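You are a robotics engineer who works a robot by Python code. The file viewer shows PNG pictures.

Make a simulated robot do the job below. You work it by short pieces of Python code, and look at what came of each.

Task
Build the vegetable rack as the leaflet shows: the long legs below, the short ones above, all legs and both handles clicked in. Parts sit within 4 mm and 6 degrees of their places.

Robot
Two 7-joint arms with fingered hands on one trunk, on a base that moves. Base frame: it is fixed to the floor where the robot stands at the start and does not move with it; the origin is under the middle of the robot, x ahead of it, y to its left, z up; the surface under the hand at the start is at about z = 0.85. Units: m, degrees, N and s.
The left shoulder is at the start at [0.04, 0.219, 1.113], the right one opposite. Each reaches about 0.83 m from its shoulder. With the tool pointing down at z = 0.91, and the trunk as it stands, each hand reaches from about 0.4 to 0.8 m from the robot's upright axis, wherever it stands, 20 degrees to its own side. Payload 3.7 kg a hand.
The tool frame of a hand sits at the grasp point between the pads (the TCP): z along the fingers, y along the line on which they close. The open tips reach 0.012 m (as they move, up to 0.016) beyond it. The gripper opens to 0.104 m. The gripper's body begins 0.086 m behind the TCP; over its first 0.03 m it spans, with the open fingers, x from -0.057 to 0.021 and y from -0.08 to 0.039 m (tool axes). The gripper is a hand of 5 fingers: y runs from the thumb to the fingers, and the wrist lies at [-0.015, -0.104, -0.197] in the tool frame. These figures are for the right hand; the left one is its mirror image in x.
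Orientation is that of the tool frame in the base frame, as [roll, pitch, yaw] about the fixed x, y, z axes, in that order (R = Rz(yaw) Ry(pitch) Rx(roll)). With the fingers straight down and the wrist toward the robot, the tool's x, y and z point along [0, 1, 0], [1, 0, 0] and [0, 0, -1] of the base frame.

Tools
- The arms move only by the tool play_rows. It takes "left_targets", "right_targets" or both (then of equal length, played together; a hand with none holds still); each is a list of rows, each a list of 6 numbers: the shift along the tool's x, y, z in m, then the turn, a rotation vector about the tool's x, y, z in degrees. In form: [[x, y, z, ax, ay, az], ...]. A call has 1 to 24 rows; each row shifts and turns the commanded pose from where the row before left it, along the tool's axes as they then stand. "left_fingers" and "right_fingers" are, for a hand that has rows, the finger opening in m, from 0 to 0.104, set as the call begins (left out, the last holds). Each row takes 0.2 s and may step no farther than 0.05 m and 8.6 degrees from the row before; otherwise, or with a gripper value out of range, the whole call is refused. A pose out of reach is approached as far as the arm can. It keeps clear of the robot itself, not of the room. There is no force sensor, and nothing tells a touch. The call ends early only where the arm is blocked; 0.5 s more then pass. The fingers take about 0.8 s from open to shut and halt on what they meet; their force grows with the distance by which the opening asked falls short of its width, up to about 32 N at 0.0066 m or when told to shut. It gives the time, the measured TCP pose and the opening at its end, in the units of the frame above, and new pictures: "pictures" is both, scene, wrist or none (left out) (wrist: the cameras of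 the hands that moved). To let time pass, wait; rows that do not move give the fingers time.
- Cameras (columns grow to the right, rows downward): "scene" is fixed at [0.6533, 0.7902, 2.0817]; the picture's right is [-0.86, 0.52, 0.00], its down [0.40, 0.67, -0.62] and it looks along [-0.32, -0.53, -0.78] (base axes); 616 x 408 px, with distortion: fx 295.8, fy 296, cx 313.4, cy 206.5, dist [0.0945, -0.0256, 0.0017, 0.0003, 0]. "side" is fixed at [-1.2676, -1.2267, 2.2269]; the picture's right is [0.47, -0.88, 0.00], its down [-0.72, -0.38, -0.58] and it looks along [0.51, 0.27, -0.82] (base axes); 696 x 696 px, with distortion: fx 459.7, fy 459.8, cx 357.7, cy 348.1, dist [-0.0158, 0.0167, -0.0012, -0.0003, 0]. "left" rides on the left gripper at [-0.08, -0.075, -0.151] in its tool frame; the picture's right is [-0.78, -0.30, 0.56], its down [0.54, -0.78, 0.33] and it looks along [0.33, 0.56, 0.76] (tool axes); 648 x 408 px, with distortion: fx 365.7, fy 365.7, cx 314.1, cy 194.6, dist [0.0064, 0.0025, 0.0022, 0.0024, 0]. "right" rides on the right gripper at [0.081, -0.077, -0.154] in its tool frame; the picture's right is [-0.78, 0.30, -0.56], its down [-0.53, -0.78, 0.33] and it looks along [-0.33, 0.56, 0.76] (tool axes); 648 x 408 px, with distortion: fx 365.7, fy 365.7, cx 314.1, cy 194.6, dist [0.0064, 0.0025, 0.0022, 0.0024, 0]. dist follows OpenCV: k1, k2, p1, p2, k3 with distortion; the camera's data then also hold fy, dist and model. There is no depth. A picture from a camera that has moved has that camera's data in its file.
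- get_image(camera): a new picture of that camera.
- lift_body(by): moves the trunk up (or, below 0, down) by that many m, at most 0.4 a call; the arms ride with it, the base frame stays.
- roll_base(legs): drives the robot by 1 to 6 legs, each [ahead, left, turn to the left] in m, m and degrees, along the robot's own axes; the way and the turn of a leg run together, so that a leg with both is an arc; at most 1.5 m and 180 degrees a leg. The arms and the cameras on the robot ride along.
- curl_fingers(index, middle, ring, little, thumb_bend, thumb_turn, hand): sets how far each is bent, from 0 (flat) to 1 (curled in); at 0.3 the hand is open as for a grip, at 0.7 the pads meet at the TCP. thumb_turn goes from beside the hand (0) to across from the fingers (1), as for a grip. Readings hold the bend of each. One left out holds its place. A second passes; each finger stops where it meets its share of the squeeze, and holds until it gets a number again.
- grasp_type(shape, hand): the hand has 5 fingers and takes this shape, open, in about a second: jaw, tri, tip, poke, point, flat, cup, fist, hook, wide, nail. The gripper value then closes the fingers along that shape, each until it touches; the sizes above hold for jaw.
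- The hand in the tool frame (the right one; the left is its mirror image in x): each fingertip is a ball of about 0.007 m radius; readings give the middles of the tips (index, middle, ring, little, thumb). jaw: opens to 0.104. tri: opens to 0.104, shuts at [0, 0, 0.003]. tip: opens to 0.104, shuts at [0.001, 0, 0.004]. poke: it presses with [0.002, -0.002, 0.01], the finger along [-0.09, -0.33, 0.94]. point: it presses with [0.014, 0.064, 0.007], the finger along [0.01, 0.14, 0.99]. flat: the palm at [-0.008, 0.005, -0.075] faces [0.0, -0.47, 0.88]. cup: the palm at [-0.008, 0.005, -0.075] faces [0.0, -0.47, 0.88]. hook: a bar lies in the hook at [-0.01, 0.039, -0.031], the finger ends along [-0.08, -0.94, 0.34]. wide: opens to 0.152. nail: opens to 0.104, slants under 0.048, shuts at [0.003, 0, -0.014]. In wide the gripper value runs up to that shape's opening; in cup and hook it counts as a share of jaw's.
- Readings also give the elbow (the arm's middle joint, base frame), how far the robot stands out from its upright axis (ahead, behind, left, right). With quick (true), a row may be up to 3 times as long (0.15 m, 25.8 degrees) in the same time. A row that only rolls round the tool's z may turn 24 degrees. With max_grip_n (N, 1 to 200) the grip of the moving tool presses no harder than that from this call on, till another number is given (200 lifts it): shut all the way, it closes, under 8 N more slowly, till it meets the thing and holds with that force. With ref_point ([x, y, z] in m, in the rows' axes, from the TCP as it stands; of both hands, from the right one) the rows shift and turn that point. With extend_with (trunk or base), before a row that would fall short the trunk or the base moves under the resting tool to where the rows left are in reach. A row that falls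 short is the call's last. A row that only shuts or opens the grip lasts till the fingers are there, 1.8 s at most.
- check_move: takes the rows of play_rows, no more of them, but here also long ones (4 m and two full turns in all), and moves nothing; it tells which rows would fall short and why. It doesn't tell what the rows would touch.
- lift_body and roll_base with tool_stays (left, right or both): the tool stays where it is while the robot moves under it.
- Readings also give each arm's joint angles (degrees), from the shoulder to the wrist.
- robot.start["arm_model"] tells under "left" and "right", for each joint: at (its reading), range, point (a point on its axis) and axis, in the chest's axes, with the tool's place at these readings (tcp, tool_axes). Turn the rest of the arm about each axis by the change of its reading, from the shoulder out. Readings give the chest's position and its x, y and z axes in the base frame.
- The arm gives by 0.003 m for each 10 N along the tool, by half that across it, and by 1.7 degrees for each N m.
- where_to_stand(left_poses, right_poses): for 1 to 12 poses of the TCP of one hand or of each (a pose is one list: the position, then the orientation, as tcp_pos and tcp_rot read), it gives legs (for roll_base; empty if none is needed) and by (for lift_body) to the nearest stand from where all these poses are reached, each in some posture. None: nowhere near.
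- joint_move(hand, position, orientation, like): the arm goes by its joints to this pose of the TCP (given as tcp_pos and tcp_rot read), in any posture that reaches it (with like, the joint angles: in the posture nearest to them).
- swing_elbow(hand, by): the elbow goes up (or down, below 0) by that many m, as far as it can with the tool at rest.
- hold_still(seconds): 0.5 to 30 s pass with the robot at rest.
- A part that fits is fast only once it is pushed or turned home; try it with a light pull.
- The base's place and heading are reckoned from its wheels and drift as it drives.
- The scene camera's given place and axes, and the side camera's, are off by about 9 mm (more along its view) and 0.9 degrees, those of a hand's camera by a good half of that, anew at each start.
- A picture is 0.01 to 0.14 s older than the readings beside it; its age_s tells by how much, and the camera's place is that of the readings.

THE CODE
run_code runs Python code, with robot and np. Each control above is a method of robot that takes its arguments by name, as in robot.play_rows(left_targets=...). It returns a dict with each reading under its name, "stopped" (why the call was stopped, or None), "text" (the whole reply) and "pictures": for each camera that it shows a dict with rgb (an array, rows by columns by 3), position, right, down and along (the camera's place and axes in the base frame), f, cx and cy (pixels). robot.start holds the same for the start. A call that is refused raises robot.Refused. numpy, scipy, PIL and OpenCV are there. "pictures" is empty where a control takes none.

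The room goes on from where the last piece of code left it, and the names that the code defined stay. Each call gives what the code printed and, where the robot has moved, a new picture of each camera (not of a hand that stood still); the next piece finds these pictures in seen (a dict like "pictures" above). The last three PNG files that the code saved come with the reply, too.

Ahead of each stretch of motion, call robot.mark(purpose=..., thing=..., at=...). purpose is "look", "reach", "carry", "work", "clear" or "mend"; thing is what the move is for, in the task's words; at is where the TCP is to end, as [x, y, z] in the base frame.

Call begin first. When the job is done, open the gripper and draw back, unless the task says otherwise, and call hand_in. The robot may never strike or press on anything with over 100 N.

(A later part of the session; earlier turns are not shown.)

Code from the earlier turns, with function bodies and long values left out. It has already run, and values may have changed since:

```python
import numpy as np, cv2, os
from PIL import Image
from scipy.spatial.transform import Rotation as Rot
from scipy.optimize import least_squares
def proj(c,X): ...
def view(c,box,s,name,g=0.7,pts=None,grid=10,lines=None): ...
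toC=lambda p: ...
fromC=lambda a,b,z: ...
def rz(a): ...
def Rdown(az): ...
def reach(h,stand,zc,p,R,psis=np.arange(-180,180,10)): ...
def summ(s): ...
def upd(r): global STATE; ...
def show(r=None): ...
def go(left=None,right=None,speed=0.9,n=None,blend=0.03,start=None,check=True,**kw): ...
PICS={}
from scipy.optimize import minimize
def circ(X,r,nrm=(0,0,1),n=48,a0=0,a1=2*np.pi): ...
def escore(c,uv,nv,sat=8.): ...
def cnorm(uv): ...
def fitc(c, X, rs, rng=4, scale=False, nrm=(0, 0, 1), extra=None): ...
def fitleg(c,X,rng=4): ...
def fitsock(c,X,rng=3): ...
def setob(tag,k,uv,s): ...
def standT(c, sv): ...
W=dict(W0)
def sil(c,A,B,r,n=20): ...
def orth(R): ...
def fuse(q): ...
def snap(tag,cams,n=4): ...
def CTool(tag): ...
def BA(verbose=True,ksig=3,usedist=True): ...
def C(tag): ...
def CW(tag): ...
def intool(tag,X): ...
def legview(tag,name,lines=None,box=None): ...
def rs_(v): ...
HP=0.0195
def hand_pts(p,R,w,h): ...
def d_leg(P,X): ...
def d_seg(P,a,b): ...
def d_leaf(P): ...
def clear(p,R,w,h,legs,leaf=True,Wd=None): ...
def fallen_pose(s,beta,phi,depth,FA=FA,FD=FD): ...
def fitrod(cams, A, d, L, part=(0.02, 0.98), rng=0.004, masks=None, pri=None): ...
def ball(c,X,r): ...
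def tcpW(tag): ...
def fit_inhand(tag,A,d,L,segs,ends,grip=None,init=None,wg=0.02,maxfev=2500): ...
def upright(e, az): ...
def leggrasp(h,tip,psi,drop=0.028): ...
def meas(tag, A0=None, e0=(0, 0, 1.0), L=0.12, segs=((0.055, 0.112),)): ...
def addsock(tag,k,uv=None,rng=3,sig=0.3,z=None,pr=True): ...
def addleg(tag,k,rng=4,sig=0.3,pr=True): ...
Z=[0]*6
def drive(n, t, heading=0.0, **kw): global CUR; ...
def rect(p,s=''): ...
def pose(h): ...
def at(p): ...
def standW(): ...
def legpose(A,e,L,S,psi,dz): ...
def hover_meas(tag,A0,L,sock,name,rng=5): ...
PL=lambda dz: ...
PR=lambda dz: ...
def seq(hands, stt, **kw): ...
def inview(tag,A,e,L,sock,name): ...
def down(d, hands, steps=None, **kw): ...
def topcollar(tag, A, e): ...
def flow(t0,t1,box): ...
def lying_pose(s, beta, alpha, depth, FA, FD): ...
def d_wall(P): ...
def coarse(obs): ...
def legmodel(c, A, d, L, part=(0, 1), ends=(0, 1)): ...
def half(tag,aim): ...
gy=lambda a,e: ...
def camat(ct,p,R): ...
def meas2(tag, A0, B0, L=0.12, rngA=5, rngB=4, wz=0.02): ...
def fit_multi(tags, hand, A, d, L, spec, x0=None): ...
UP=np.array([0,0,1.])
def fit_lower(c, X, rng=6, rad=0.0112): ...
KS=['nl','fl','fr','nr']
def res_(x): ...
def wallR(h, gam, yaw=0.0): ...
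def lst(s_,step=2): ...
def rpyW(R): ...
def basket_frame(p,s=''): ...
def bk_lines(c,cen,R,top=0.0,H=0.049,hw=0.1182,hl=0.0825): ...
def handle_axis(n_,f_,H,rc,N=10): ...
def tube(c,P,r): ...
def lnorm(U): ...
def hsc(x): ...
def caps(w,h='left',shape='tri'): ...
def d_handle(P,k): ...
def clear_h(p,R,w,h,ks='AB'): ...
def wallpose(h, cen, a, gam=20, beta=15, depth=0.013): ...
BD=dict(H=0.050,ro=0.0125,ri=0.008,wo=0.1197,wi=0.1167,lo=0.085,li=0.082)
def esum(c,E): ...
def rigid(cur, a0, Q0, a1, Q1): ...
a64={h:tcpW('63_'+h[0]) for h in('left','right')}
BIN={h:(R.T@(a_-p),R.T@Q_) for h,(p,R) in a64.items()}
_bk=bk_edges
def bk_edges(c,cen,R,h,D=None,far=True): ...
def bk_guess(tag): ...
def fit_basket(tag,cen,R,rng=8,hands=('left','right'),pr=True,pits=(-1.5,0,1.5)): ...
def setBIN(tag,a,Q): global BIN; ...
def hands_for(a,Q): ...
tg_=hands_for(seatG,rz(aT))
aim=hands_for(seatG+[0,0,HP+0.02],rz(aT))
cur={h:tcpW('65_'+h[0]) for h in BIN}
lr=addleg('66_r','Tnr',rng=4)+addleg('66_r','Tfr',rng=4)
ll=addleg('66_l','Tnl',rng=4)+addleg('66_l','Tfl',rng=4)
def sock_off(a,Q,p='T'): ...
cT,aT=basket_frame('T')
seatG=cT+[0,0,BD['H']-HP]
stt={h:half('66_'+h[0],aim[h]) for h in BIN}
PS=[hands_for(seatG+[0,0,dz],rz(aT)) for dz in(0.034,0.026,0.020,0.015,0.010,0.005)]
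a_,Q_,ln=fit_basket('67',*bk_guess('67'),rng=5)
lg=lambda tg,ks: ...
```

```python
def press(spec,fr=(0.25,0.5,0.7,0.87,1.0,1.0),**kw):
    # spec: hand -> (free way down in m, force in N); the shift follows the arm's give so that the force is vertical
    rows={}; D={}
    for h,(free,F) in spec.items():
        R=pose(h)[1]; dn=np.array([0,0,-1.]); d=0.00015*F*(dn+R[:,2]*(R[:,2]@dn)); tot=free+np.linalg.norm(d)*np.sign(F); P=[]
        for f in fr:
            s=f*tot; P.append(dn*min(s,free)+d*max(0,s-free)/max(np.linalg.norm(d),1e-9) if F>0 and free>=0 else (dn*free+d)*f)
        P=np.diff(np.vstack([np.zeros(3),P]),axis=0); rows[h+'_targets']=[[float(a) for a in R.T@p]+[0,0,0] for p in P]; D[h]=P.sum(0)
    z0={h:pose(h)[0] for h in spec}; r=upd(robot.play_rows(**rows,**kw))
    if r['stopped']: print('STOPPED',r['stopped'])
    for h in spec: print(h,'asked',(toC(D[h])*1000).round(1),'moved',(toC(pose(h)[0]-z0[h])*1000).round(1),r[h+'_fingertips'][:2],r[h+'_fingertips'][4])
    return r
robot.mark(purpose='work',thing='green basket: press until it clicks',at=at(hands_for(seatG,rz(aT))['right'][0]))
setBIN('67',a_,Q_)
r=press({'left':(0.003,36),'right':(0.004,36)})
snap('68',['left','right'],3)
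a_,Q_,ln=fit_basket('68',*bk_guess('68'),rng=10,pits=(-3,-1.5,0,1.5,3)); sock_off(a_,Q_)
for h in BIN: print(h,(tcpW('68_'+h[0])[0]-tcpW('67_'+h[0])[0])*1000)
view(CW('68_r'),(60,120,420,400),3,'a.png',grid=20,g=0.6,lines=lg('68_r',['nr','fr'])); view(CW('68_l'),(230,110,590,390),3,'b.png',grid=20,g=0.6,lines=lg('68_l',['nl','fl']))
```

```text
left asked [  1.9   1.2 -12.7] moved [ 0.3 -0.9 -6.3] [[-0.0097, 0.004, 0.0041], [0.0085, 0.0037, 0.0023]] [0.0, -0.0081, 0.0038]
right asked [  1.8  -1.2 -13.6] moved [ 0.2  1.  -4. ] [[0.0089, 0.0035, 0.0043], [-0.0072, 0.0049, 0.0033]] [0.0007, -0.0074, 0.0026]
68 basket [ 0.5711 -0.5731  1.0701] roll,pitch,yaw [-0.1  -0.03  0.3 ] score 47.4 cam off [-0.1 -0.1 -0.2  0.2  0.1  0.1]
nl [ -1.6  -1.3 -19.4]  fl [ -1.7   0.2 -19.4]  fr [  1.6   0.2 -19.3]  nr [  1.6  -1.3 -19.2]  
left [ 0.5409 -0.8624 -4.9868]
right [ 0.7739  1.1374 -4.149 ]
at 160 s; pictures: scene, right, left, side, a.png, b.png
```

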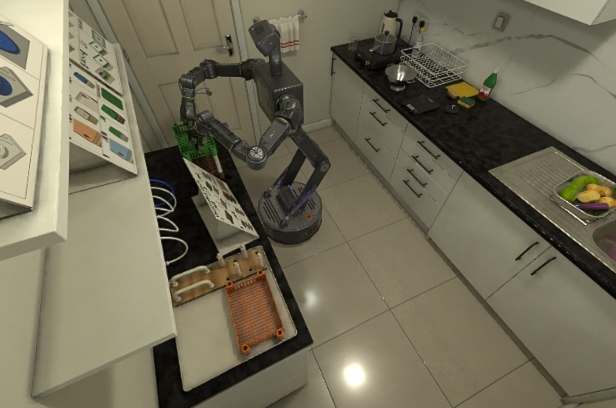

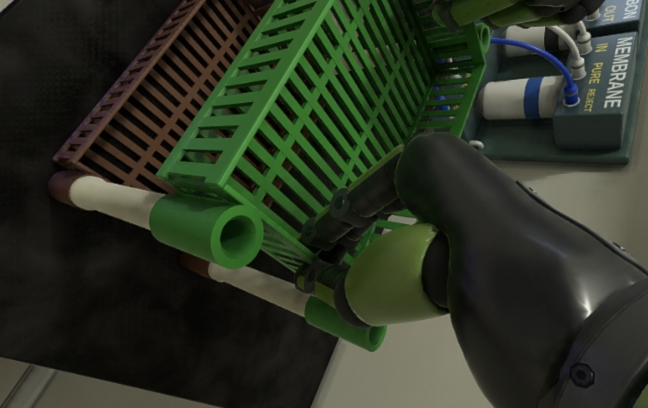

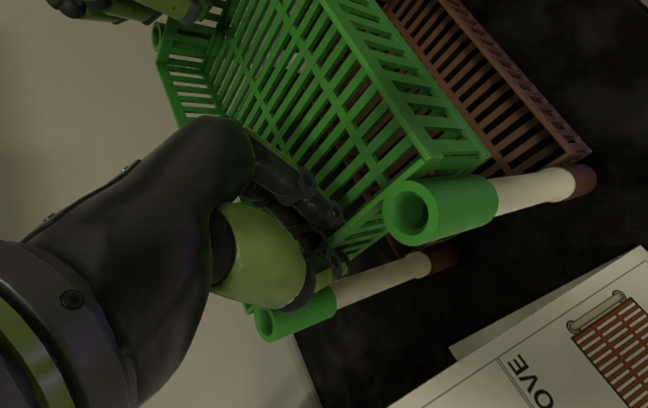

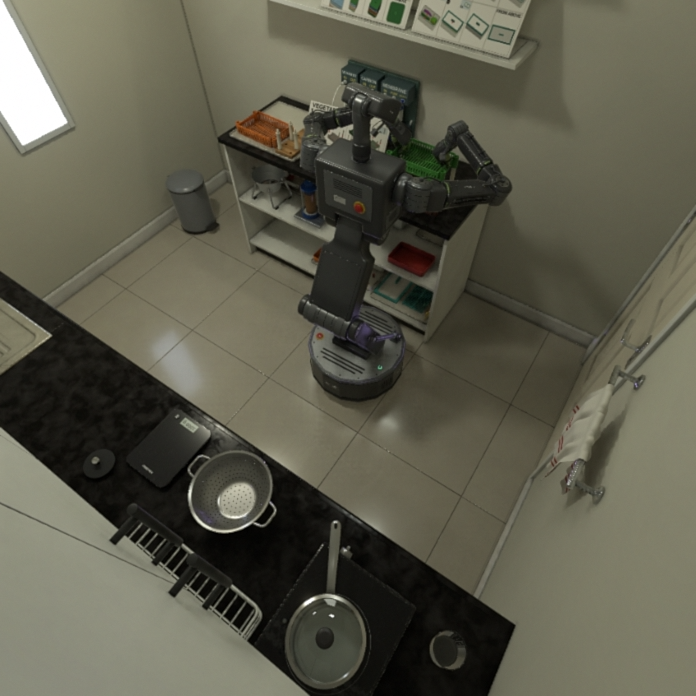

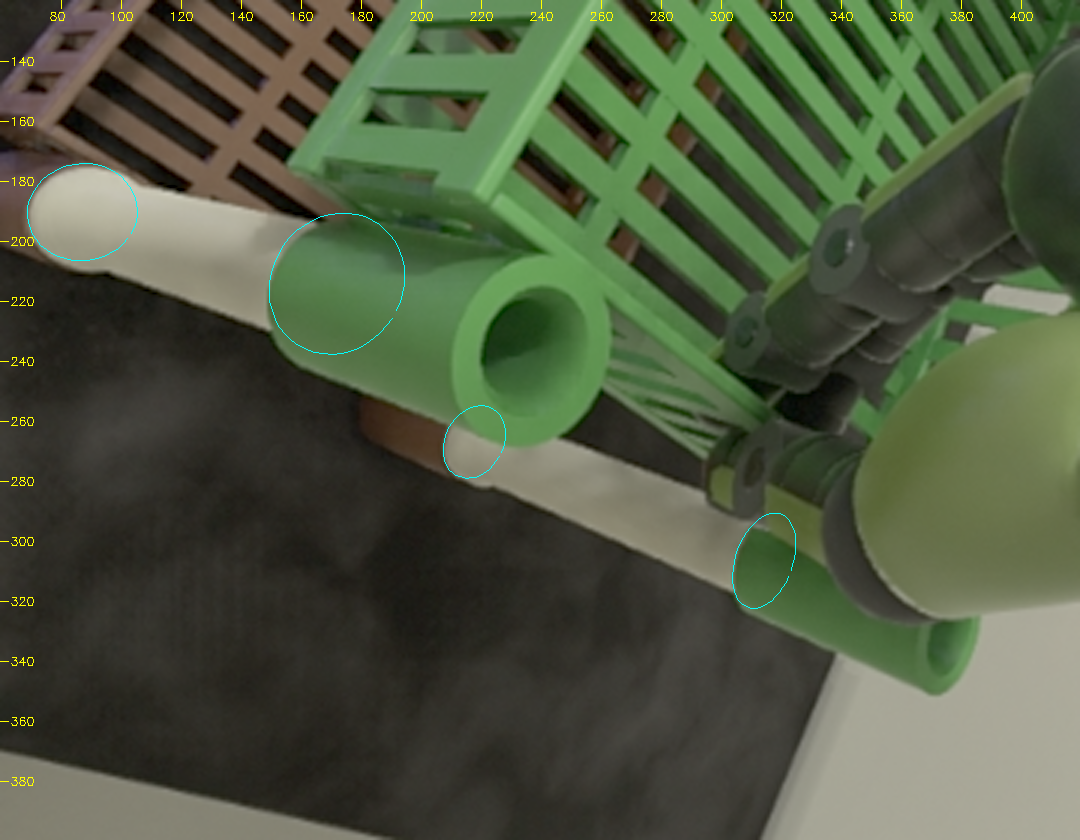

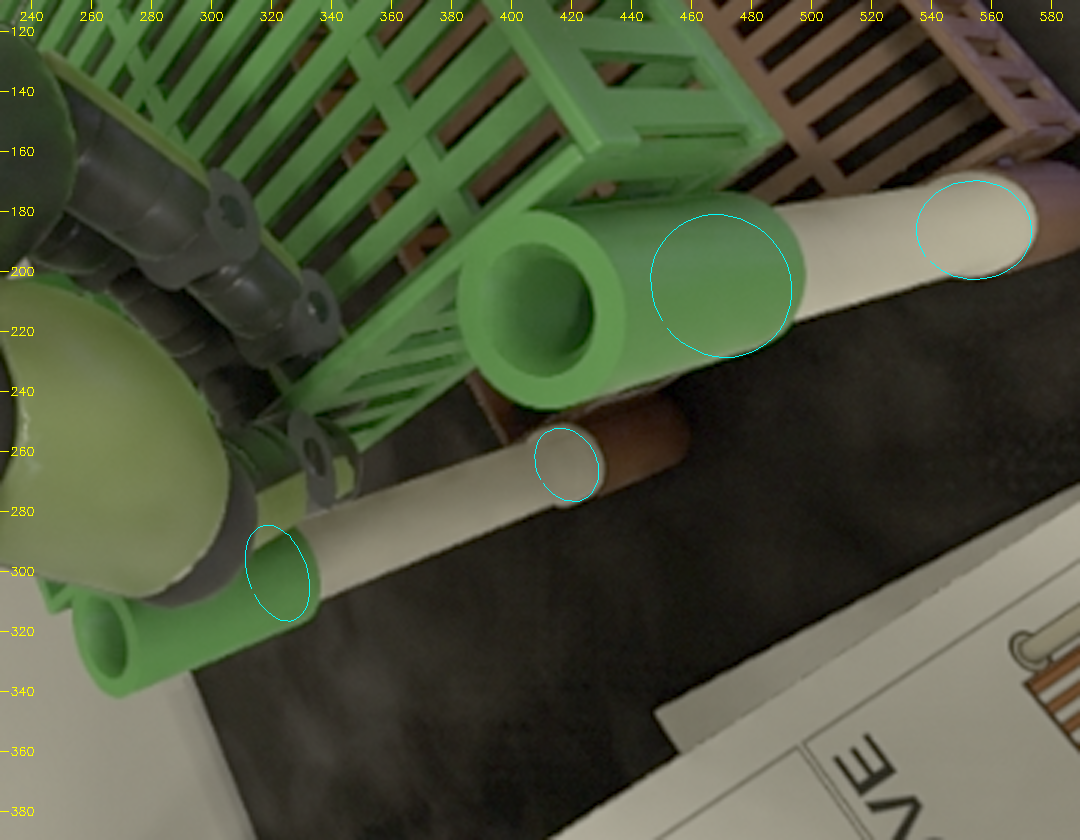

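```python
robot.mark(purpose='work',thing='green basket: light pull to try the clicks',at=at(pose('right')[0]+[0,0,0.007]))
r=press({'left':(-0.007,-31),'right':(-0.007,-35)},fr=(0.3,0.7,1.0))
snap('69',['left','right'],3)
a9,Q9,ln=fit_basket('69',*bk_guess('69'),rng=6); sock_off(a9,Q9)
def brown_off(tag,a,Q,dz):
    out=[]; L={'left':[],'right':[]}
    for h,ks in(('left',dict(nl=(-1,1),fl=(1,1))),('right',dict(nr=(-1,-1),fr=(1,-1)))):
        c=CW(tag+'_'+h[0])
        for k,(x,y) in ks.items():
            X=a+Q@np.array([0.065*x,0.131*y,-dz]); f=fit_lower(c,X,rng=6); v=proj(c,X+[0,0,0.001])[0]-proj(c,X)[0]
            print(k,'px',f['d'].round(1),'along the leg, mm %.1f'%(f['d']@v/(v@v)),'score %.1f'%f['score']); L[h]+=f['lines']
    return L
_=brown_off('68',a_,Q_,BD['H']+0.12); L_=brown_off('69',a9,Q9,BD['H']+0.12)
view(CW('69_r'),(20,120,420,400),3,'a.png',grid=20,g=0.6,lines=L_['right']); view(CW('69_l'),(230,110,630,390),3,'b.png',grid=20,g=0.6,lines=L_['left'])
```

```text
left asked [-1.6 -1.  15.3] moved [1.5 1.5 9. ] [[-0.0097, 0.004, 0.0041], [0.008, 0.0039, 0.0045]] [0.0, -0.0081, 0.0038]
right asked [-1.8  1.2 16.3] moved [-1.4  1.1  7.7] [[0.0096, 0.0041, 0.0054], [-0.0069, 0.0048, 0.0041]] [0.0013, -0.008, 0.0022]
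69 basket [ 0.571  -0.5726  1.0777] roll,pitch,yaw [-0.01  0.09 -0.31] score 47.1 cam off [ 0.1 -0.1 -0.1 -0.1  0.1  0.1]
nl [ -0.5   0.  -11.5]  fl [ -0.6   0.2 -11.8]  fr [  0.    0.1 -12.1]  nr [ -0.    0.  -11.7]  
nl px [0.9 0.8] along the leg, mm -1.4 score 9.5
fl px [ 0.6 -0.4] along the leg, mm -1.1 score 10.2
nr px [-0.5 -1.7] along the leg, mm -1.9 score 9.2
fr px [-0.8 -0.2] along the leg, mm -1.2 score 6.8
nl px [ 2.8 -0.8] along the leg, mm -6.1 score 9.9
fl px [ 4.8 -1.8] along the leg, mm -7.8 score 10.3
nr px [-2.7 -1. ] along the leg, mm -5.9 score 9.9
fr px [-4.4 -1.9] along the leg, mm -7.2 score 7.3
at 162 s; pictures: scene, right, left, side, a.png, b.png
```

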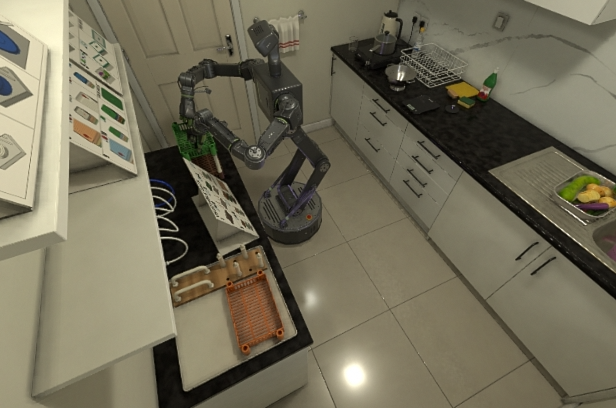

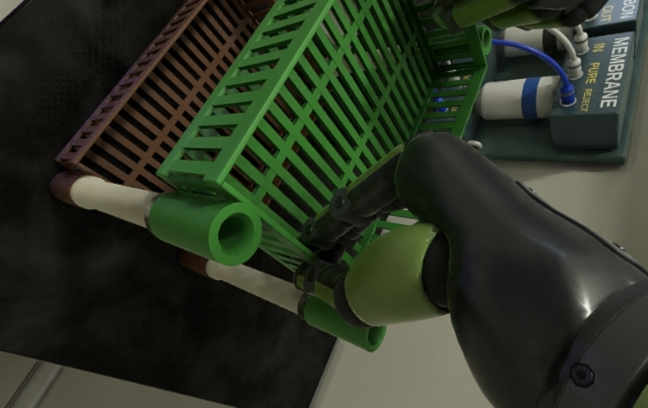

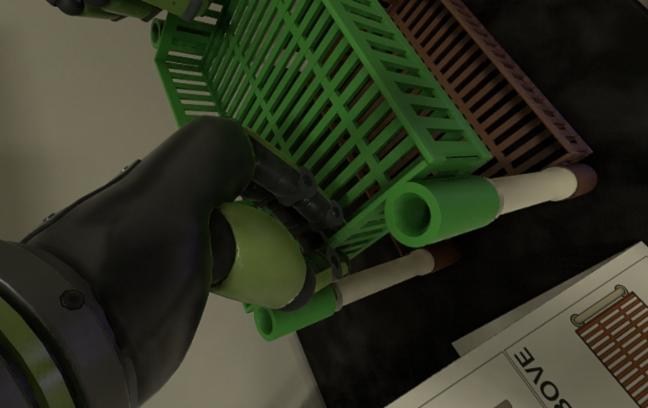

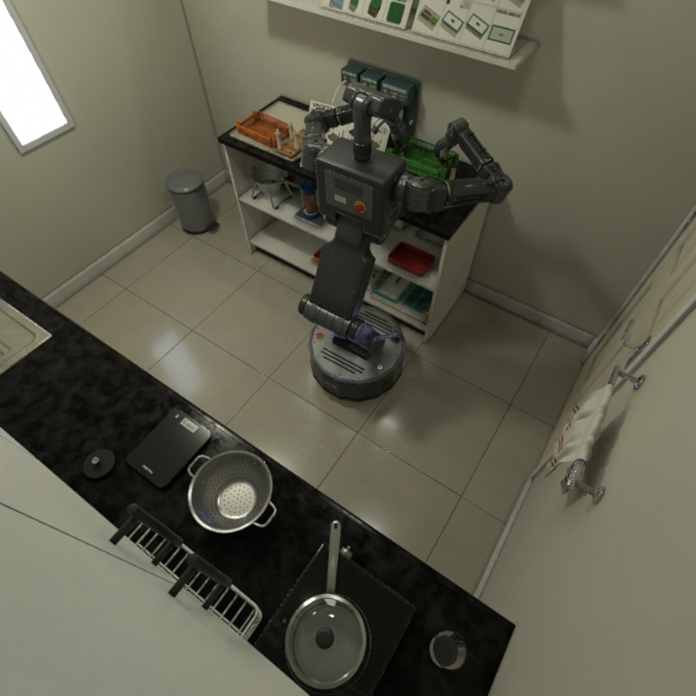

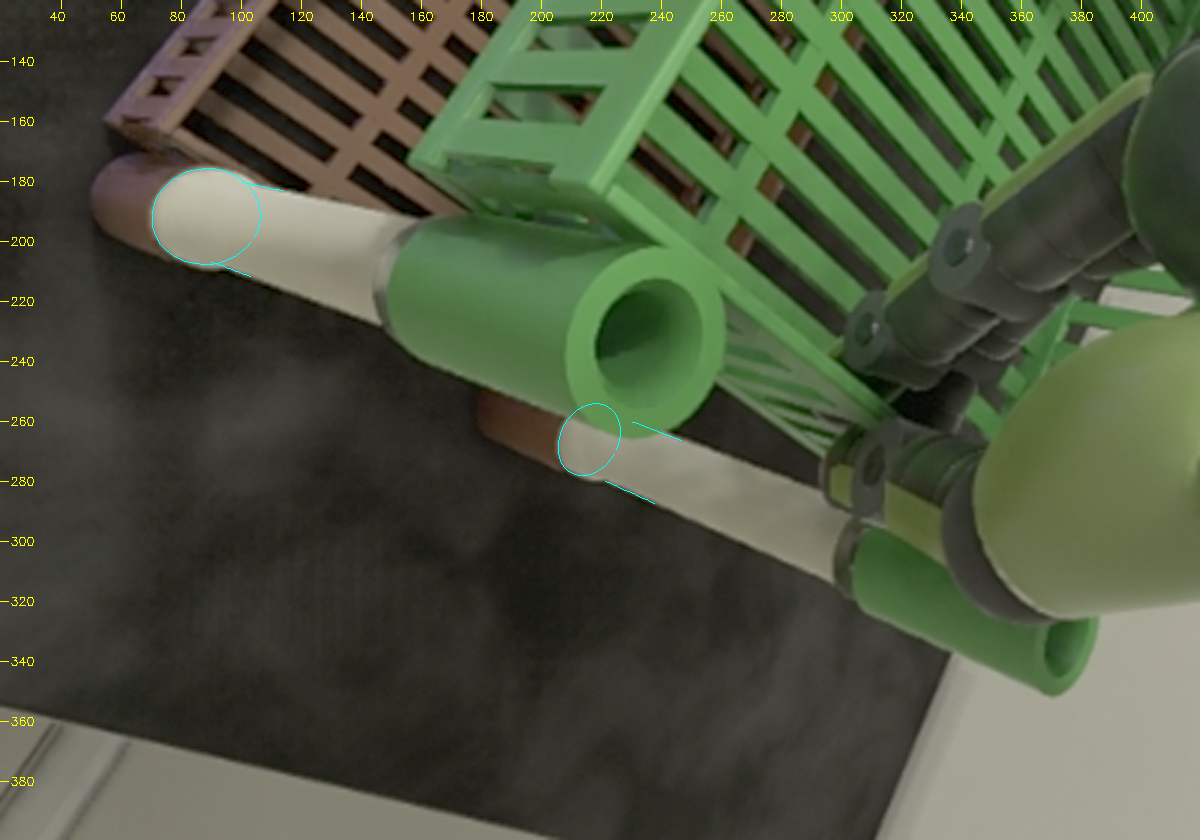

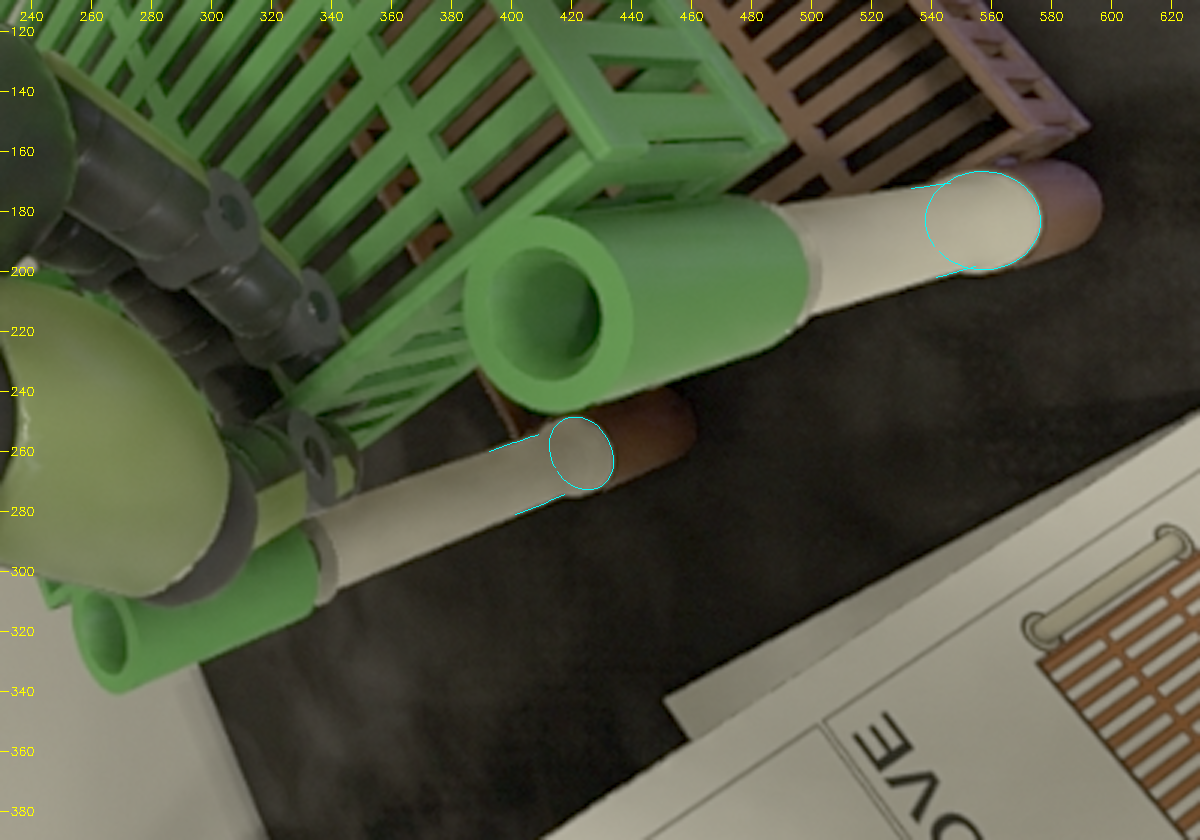

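```python
def rectify(tag,n=1600):
    c=CW(tag); o=W['leafTL']; a=W['leafTR']-o; b=W['leafBL']-o; m=int(n*np.linalg.norm(b)/np.linalg.norm(a))
    U,V=np.meshgrid(np.linspace(0,1,n),np.linspace(0,1,m)); P=o+U[...,None]*a+V[...,None]*b
    d=(P-c['position']); front=(d@c['along'])/np.linalg.norm(d,axis=2)
    uv=proj(c,P.reshape(-1,3)).reshape(m,n,2).astype(np.float32)
    ok=(front>0.6)&(uv[...,0]>0)&(uv[...,0]<c['rgb'].shape[1]-1)&(uv[...,1]>0)&(uv[...,1]<c['rgb'].shape[0]-1)
    return cv2.remap(c['rgbf'].astype(np.float32),uv[...,0],uv[...,1],cv2.INTER_CUBIC)*ok[...,None],ok
cov=[]
for t in PICS:
    if PICS[t]['cam'] in('left','right'):
        try:
            im,ok=rectify(t,60); cov.append((round(ok.mean(),2),t))
        except Exception as e: pass
print(sorted(cov)[::-1][:20])
for t,nm in(('57_l','a.png'),('49_l','b.png'),(sorted(cov)[-1][1],'c.png')):
    im,ok=rectify(t,1400); Image.fromarray((255*(np.clip(im,0,255)/255)**0.8).astype(np.uint8)).save(nm)
```

```text
[(np.float64(0.92), '43_r'), (np.float64(0.92), '42_r'), (np.float64(0.92), '41_r'), (np.float64(0.92), '38_r'), (np.float64(0.71), '37_l'), (np.float64(0.65), '25_r'), (np.float64(0.65), '0_r'), (np.float64(0.64), '26_l'), (np.float64(0.38), '57_l'), (np.float64(0.36), '0_l'), (np.float64(0.35), '58_r'), (np.float64(0.33), '49_l'), (np.float64(0.32), '21_r'), (np.float64(0.3), '6_l'), (np.float64(0.24), '50_l'), (np.float64(0.21), '56_l'), (np.float64(0.21), '53_l'), (np.float64(0.21), '52_l'), (np.float64(0.21), '51_l'), (np.float64(0.21), '24_r')]
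at 162 s; pictures: a.png, b.png, c.png
```

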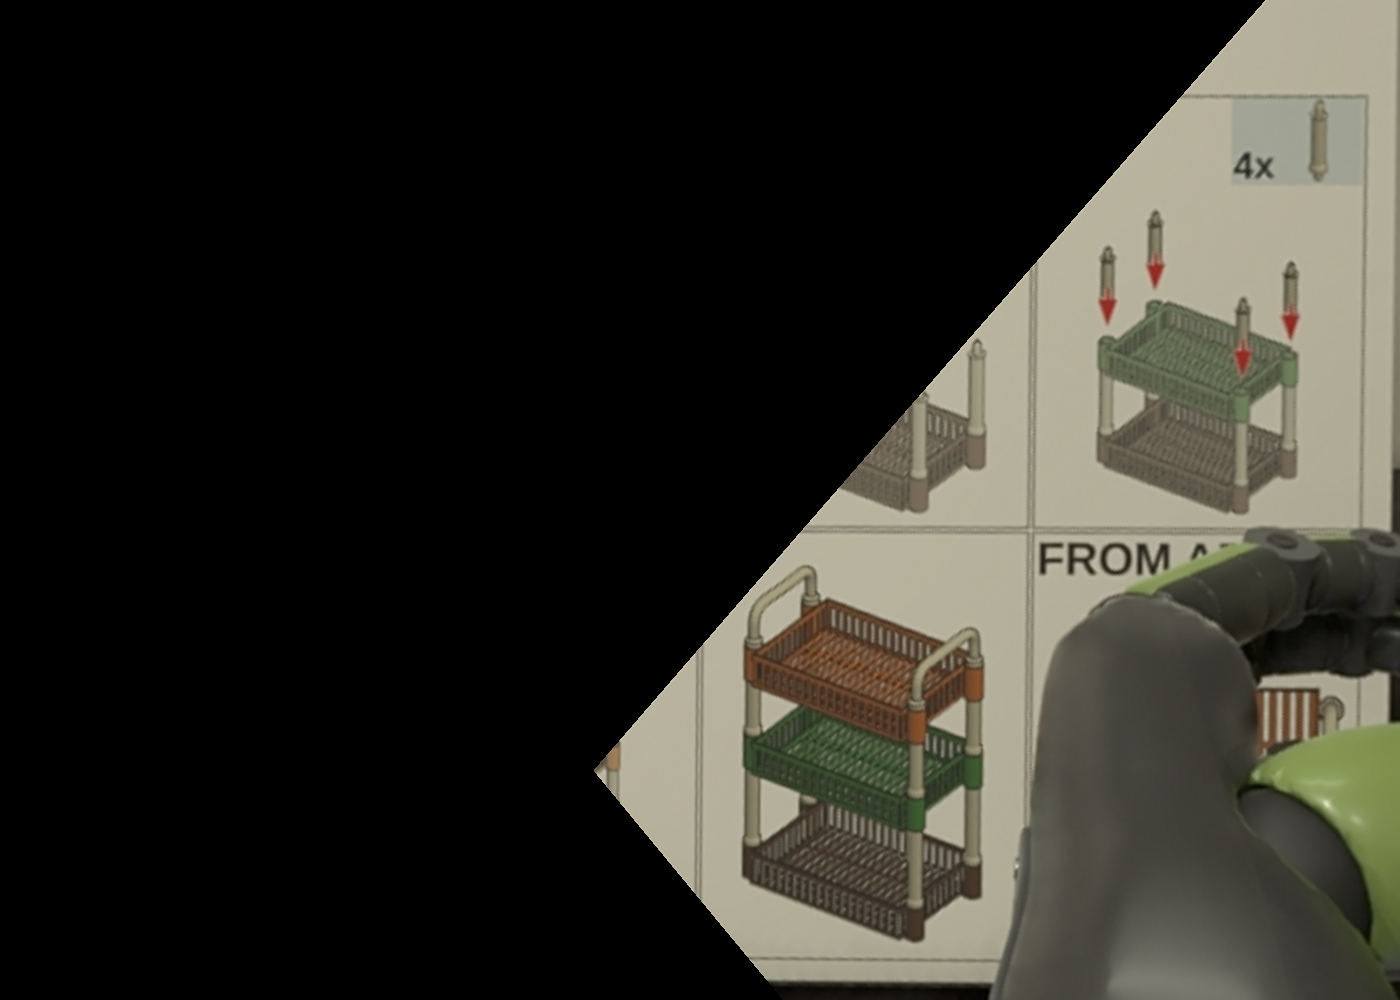

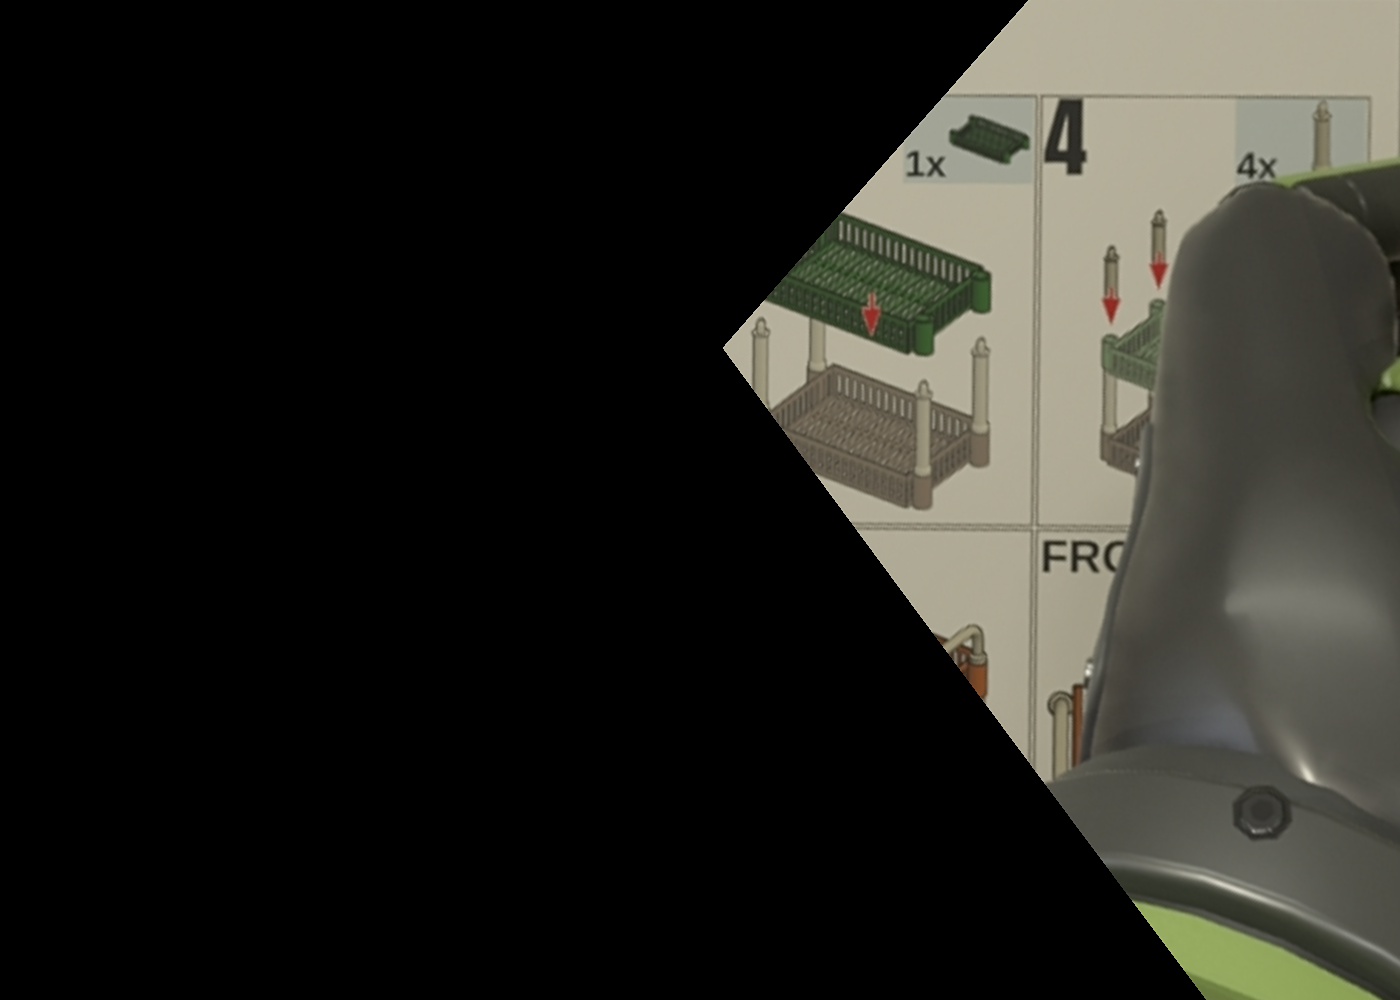

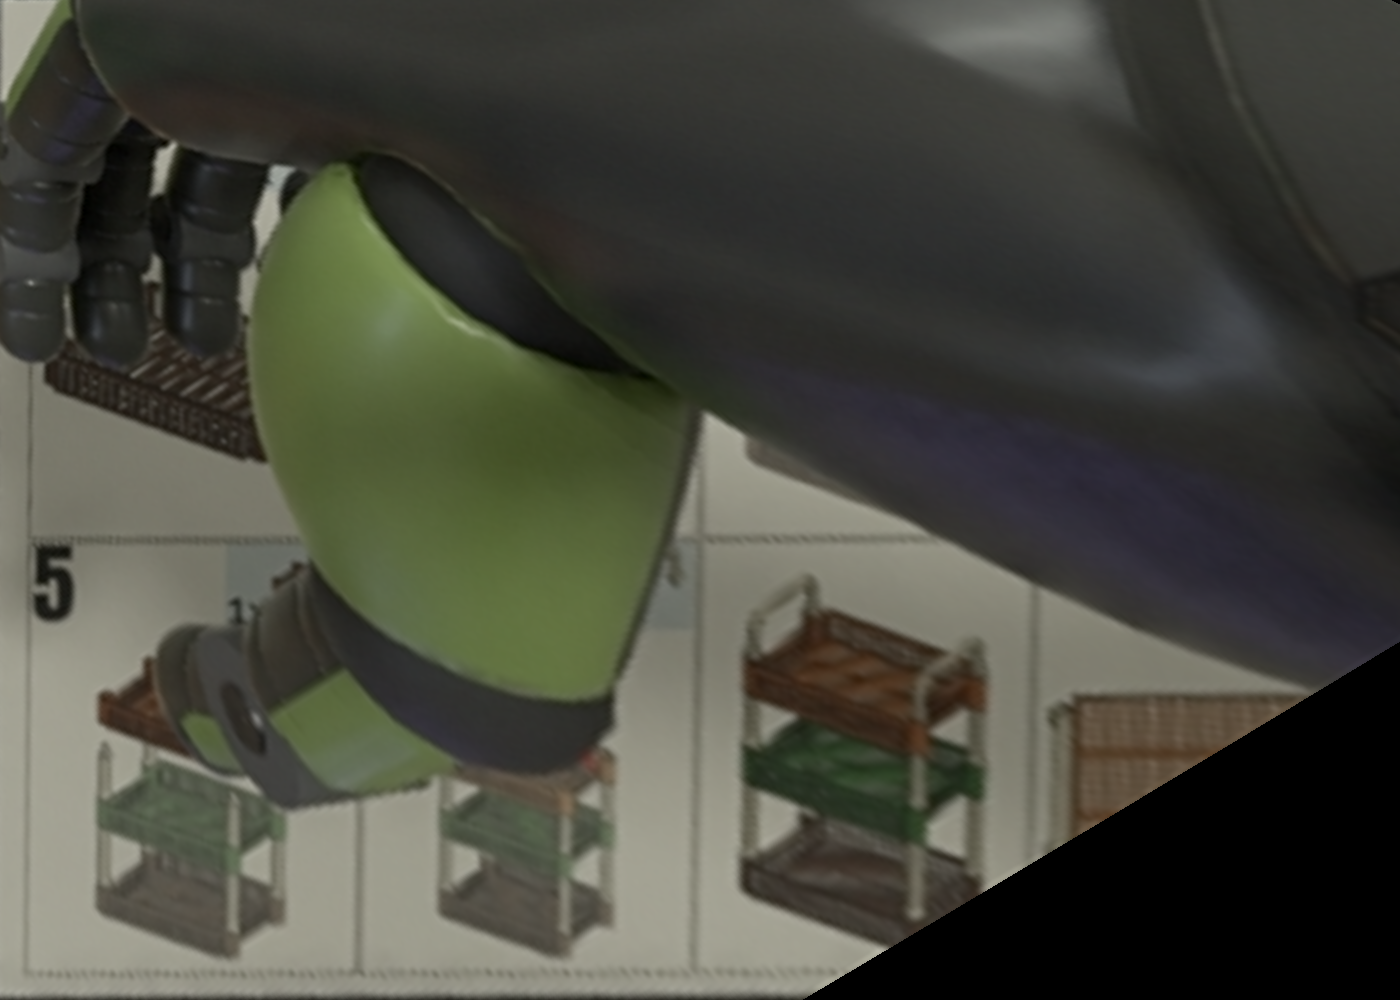

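```python
robot.mark(purpose='carry',thing='green basket onto the long legs',at=at(pose('right')[0]-[0,0,0.008]))
r=press({'left':(0.0078,36),'right':(0.0076,36)})
snap('70',['left','right'],3)
a_,Q_,ln=fit_basket('70',*bk_guess('70'),rng=6); sock_off(a_,Q_)
_=brown_off('70',a_,Q_,BD['H']+0.12)
```

```text
left asked [  1.9   1.2 -17.5] moved [-2.2 -0.9 -9.1] [[-0.0088, 0.0029, 0.0037], [0.0078, 0.0037, 0.0035]] [0.0, -0.0081, 0.0038]
right asked [  1.8  -1.2 -17.2] moved [ 1.6 -0.3 -8.8] [[0.0099, 0.0026, 0.0041], [-0.0078, 0.0045, 0.0031]] [-0.0004, -0.0086, 0.0029]
70 basket [ 0.5709 -0.5724  1.0697] roll,pitch,yaw [0.02 0.04 0.1 ] score 48.0 cam off [-0.5  0.3 -0.1  0.5 -0.3  0. ]
nl [ -1.4  -0.3 -19.5]  fl [ -1.5   0.8 -19.7]  fr [  0.9   0.7 -20.1]  nr [  0.9  -0.3 -19.8]  
nl px [ 0.3 -0.1] along the leg, mm -0.6 score 9.5
fl px [ 0.2 -1. ] along the leg, mm -0.7 score 10.0
nr px [-0.1  0.3] along the leg, mm 0.0 score 9.2
fr px [-0.9  1.1] along the leg, mm -0.6 score 7.1
at 163 s; pictures: scene, right, left, side
```

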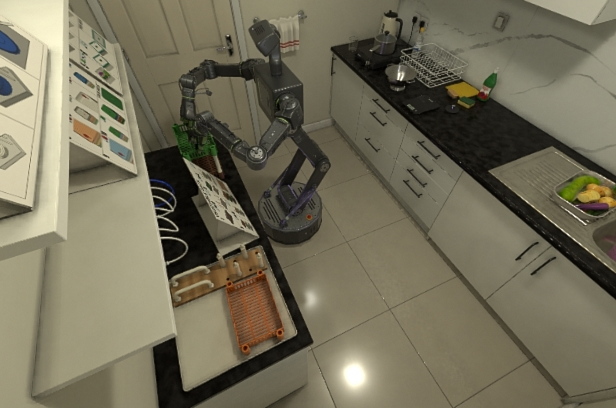

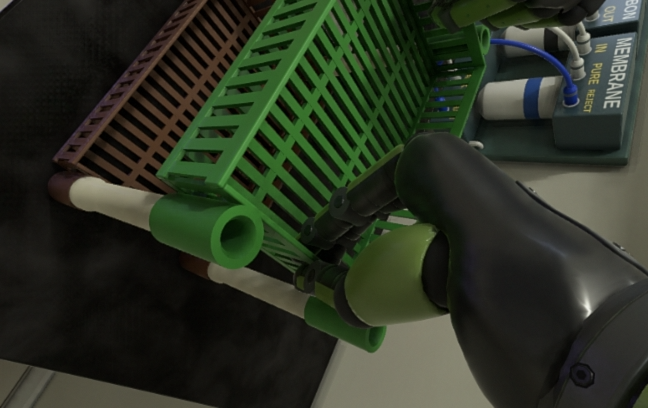

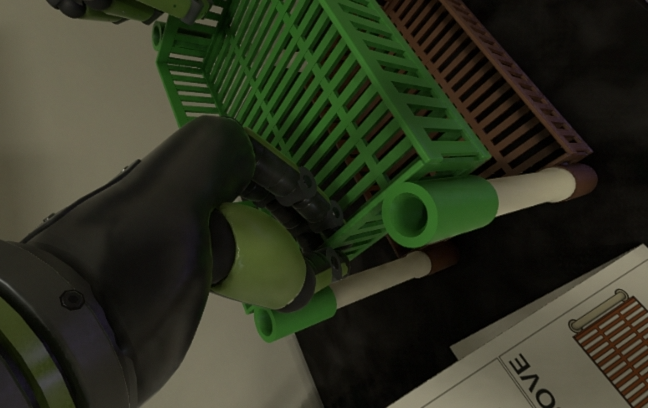

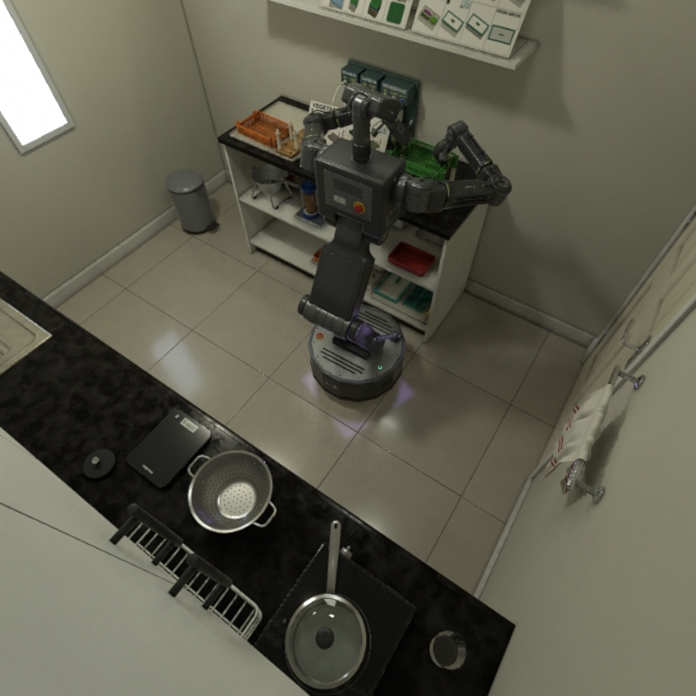

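```python
robot.mark(purpose='clear',thing='green basket',at=at(fromC(0.55,-0.70,1.20)))
r=press({'left':(0,-31),'right':(0,-31)},fr=(0.5,1.0))
pl,Rl=pose('left'); pr,Rr=pose('right'); bt=toC(np.r_[standW()[:2],0]); print(bt)
RL45,RR45=Rdown(-45-6.4),Rdown(45-6.4)
r=upd(robot.play_rows(left_targets=[Z],right_targets=[Z],left_fingers=0.042,right_fingers=0.042))
WL=[(pl+[0,0,0.045],Rl),(fromC(0.55,bt[1]+0.15,1.20),RL45)]; WR=[(pr+[0,0,0.045],Rr),(fromC(0.55,bt[1]-0.13,1.20),RR45)]
r=go(left=WL,right=WR,speed=0.9); show()
snap('71',['left','right'],3)
for k,(x,y) in dict(nl=(-1,1),fl=(1,1),fr=(1,-1),nr=(-1,-1)).items(): W['g'+k]=a_+Q_@np.array([0.065*x,0.131*y,0])
for tg,nm in(('71_r','a.png'),('71_l','b.png')):
    c=CW(tg); view(c,(0,0,648,408),2,nm,grid=50,lines=[proj(c,circ(W['g'+k],0.0125,UP)) for k in KS],g=0.6)
    print(tg,{k:proj(c,W['g'+k])[0].round() for k in KS})
```

```text
left asked [-1.6 -1.   8.3] moved [1.9 1.2 0.8] [[-0.0085, 0.0035, 0.003], [0.0071, 0.0043, 0.004]] [0.0, -0.0081, 0.0038]
right asked [-1.6  1.   8.3] moved [2.5 0.7 0.3] [[0.0107, 0.0045, 0.0038], [-0.0067, 0.0058, 0.0041]] [0.001, -0.0078, 0.0026]
[ 0.0661 -0.5567  0.    ]
left rows 10 err mm [0.6 0.3 0.2] deg 0.37
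right rows 10 err mm [-1.4  0.4  0. ] deg 0.22
t=168.2 stopped: None base [-0.0006, -0.5541, -5.3] chest [0.0036, -0.5593, 1.2294]
  left [0.4974, -0.4577, 1.2002] [179.8, 0.3, 38.8] w 0.042 q [85.8, 43.5, -51.2, 101.7, 87.2, -89.0, 10.3] el [0.3208, -0.1593, 1.2239]
  right [0.4648, -0.7359, 1.2] [-179.9, 0.2, 128.7] w 0.0438 q [89.6, 43.6, -56.5, 104.3, 87.2, -86.8, 16.0] el [0.2393, -1.0077, 1.2386]
71_r {'nl': array([93., 30.]), 'fl': array([231.,  44.]), 'fr': array([315., 279.]), 'nr': array([181., 336.])}
71_l {'nl': array([482., 259.]), 'fl': array([343., 220.]), 'fr': array([424.,  -4.]), 'nr': array([568., -31.])}
at 168 s; pictures: scene, right, left, side, a.png, b.png
```

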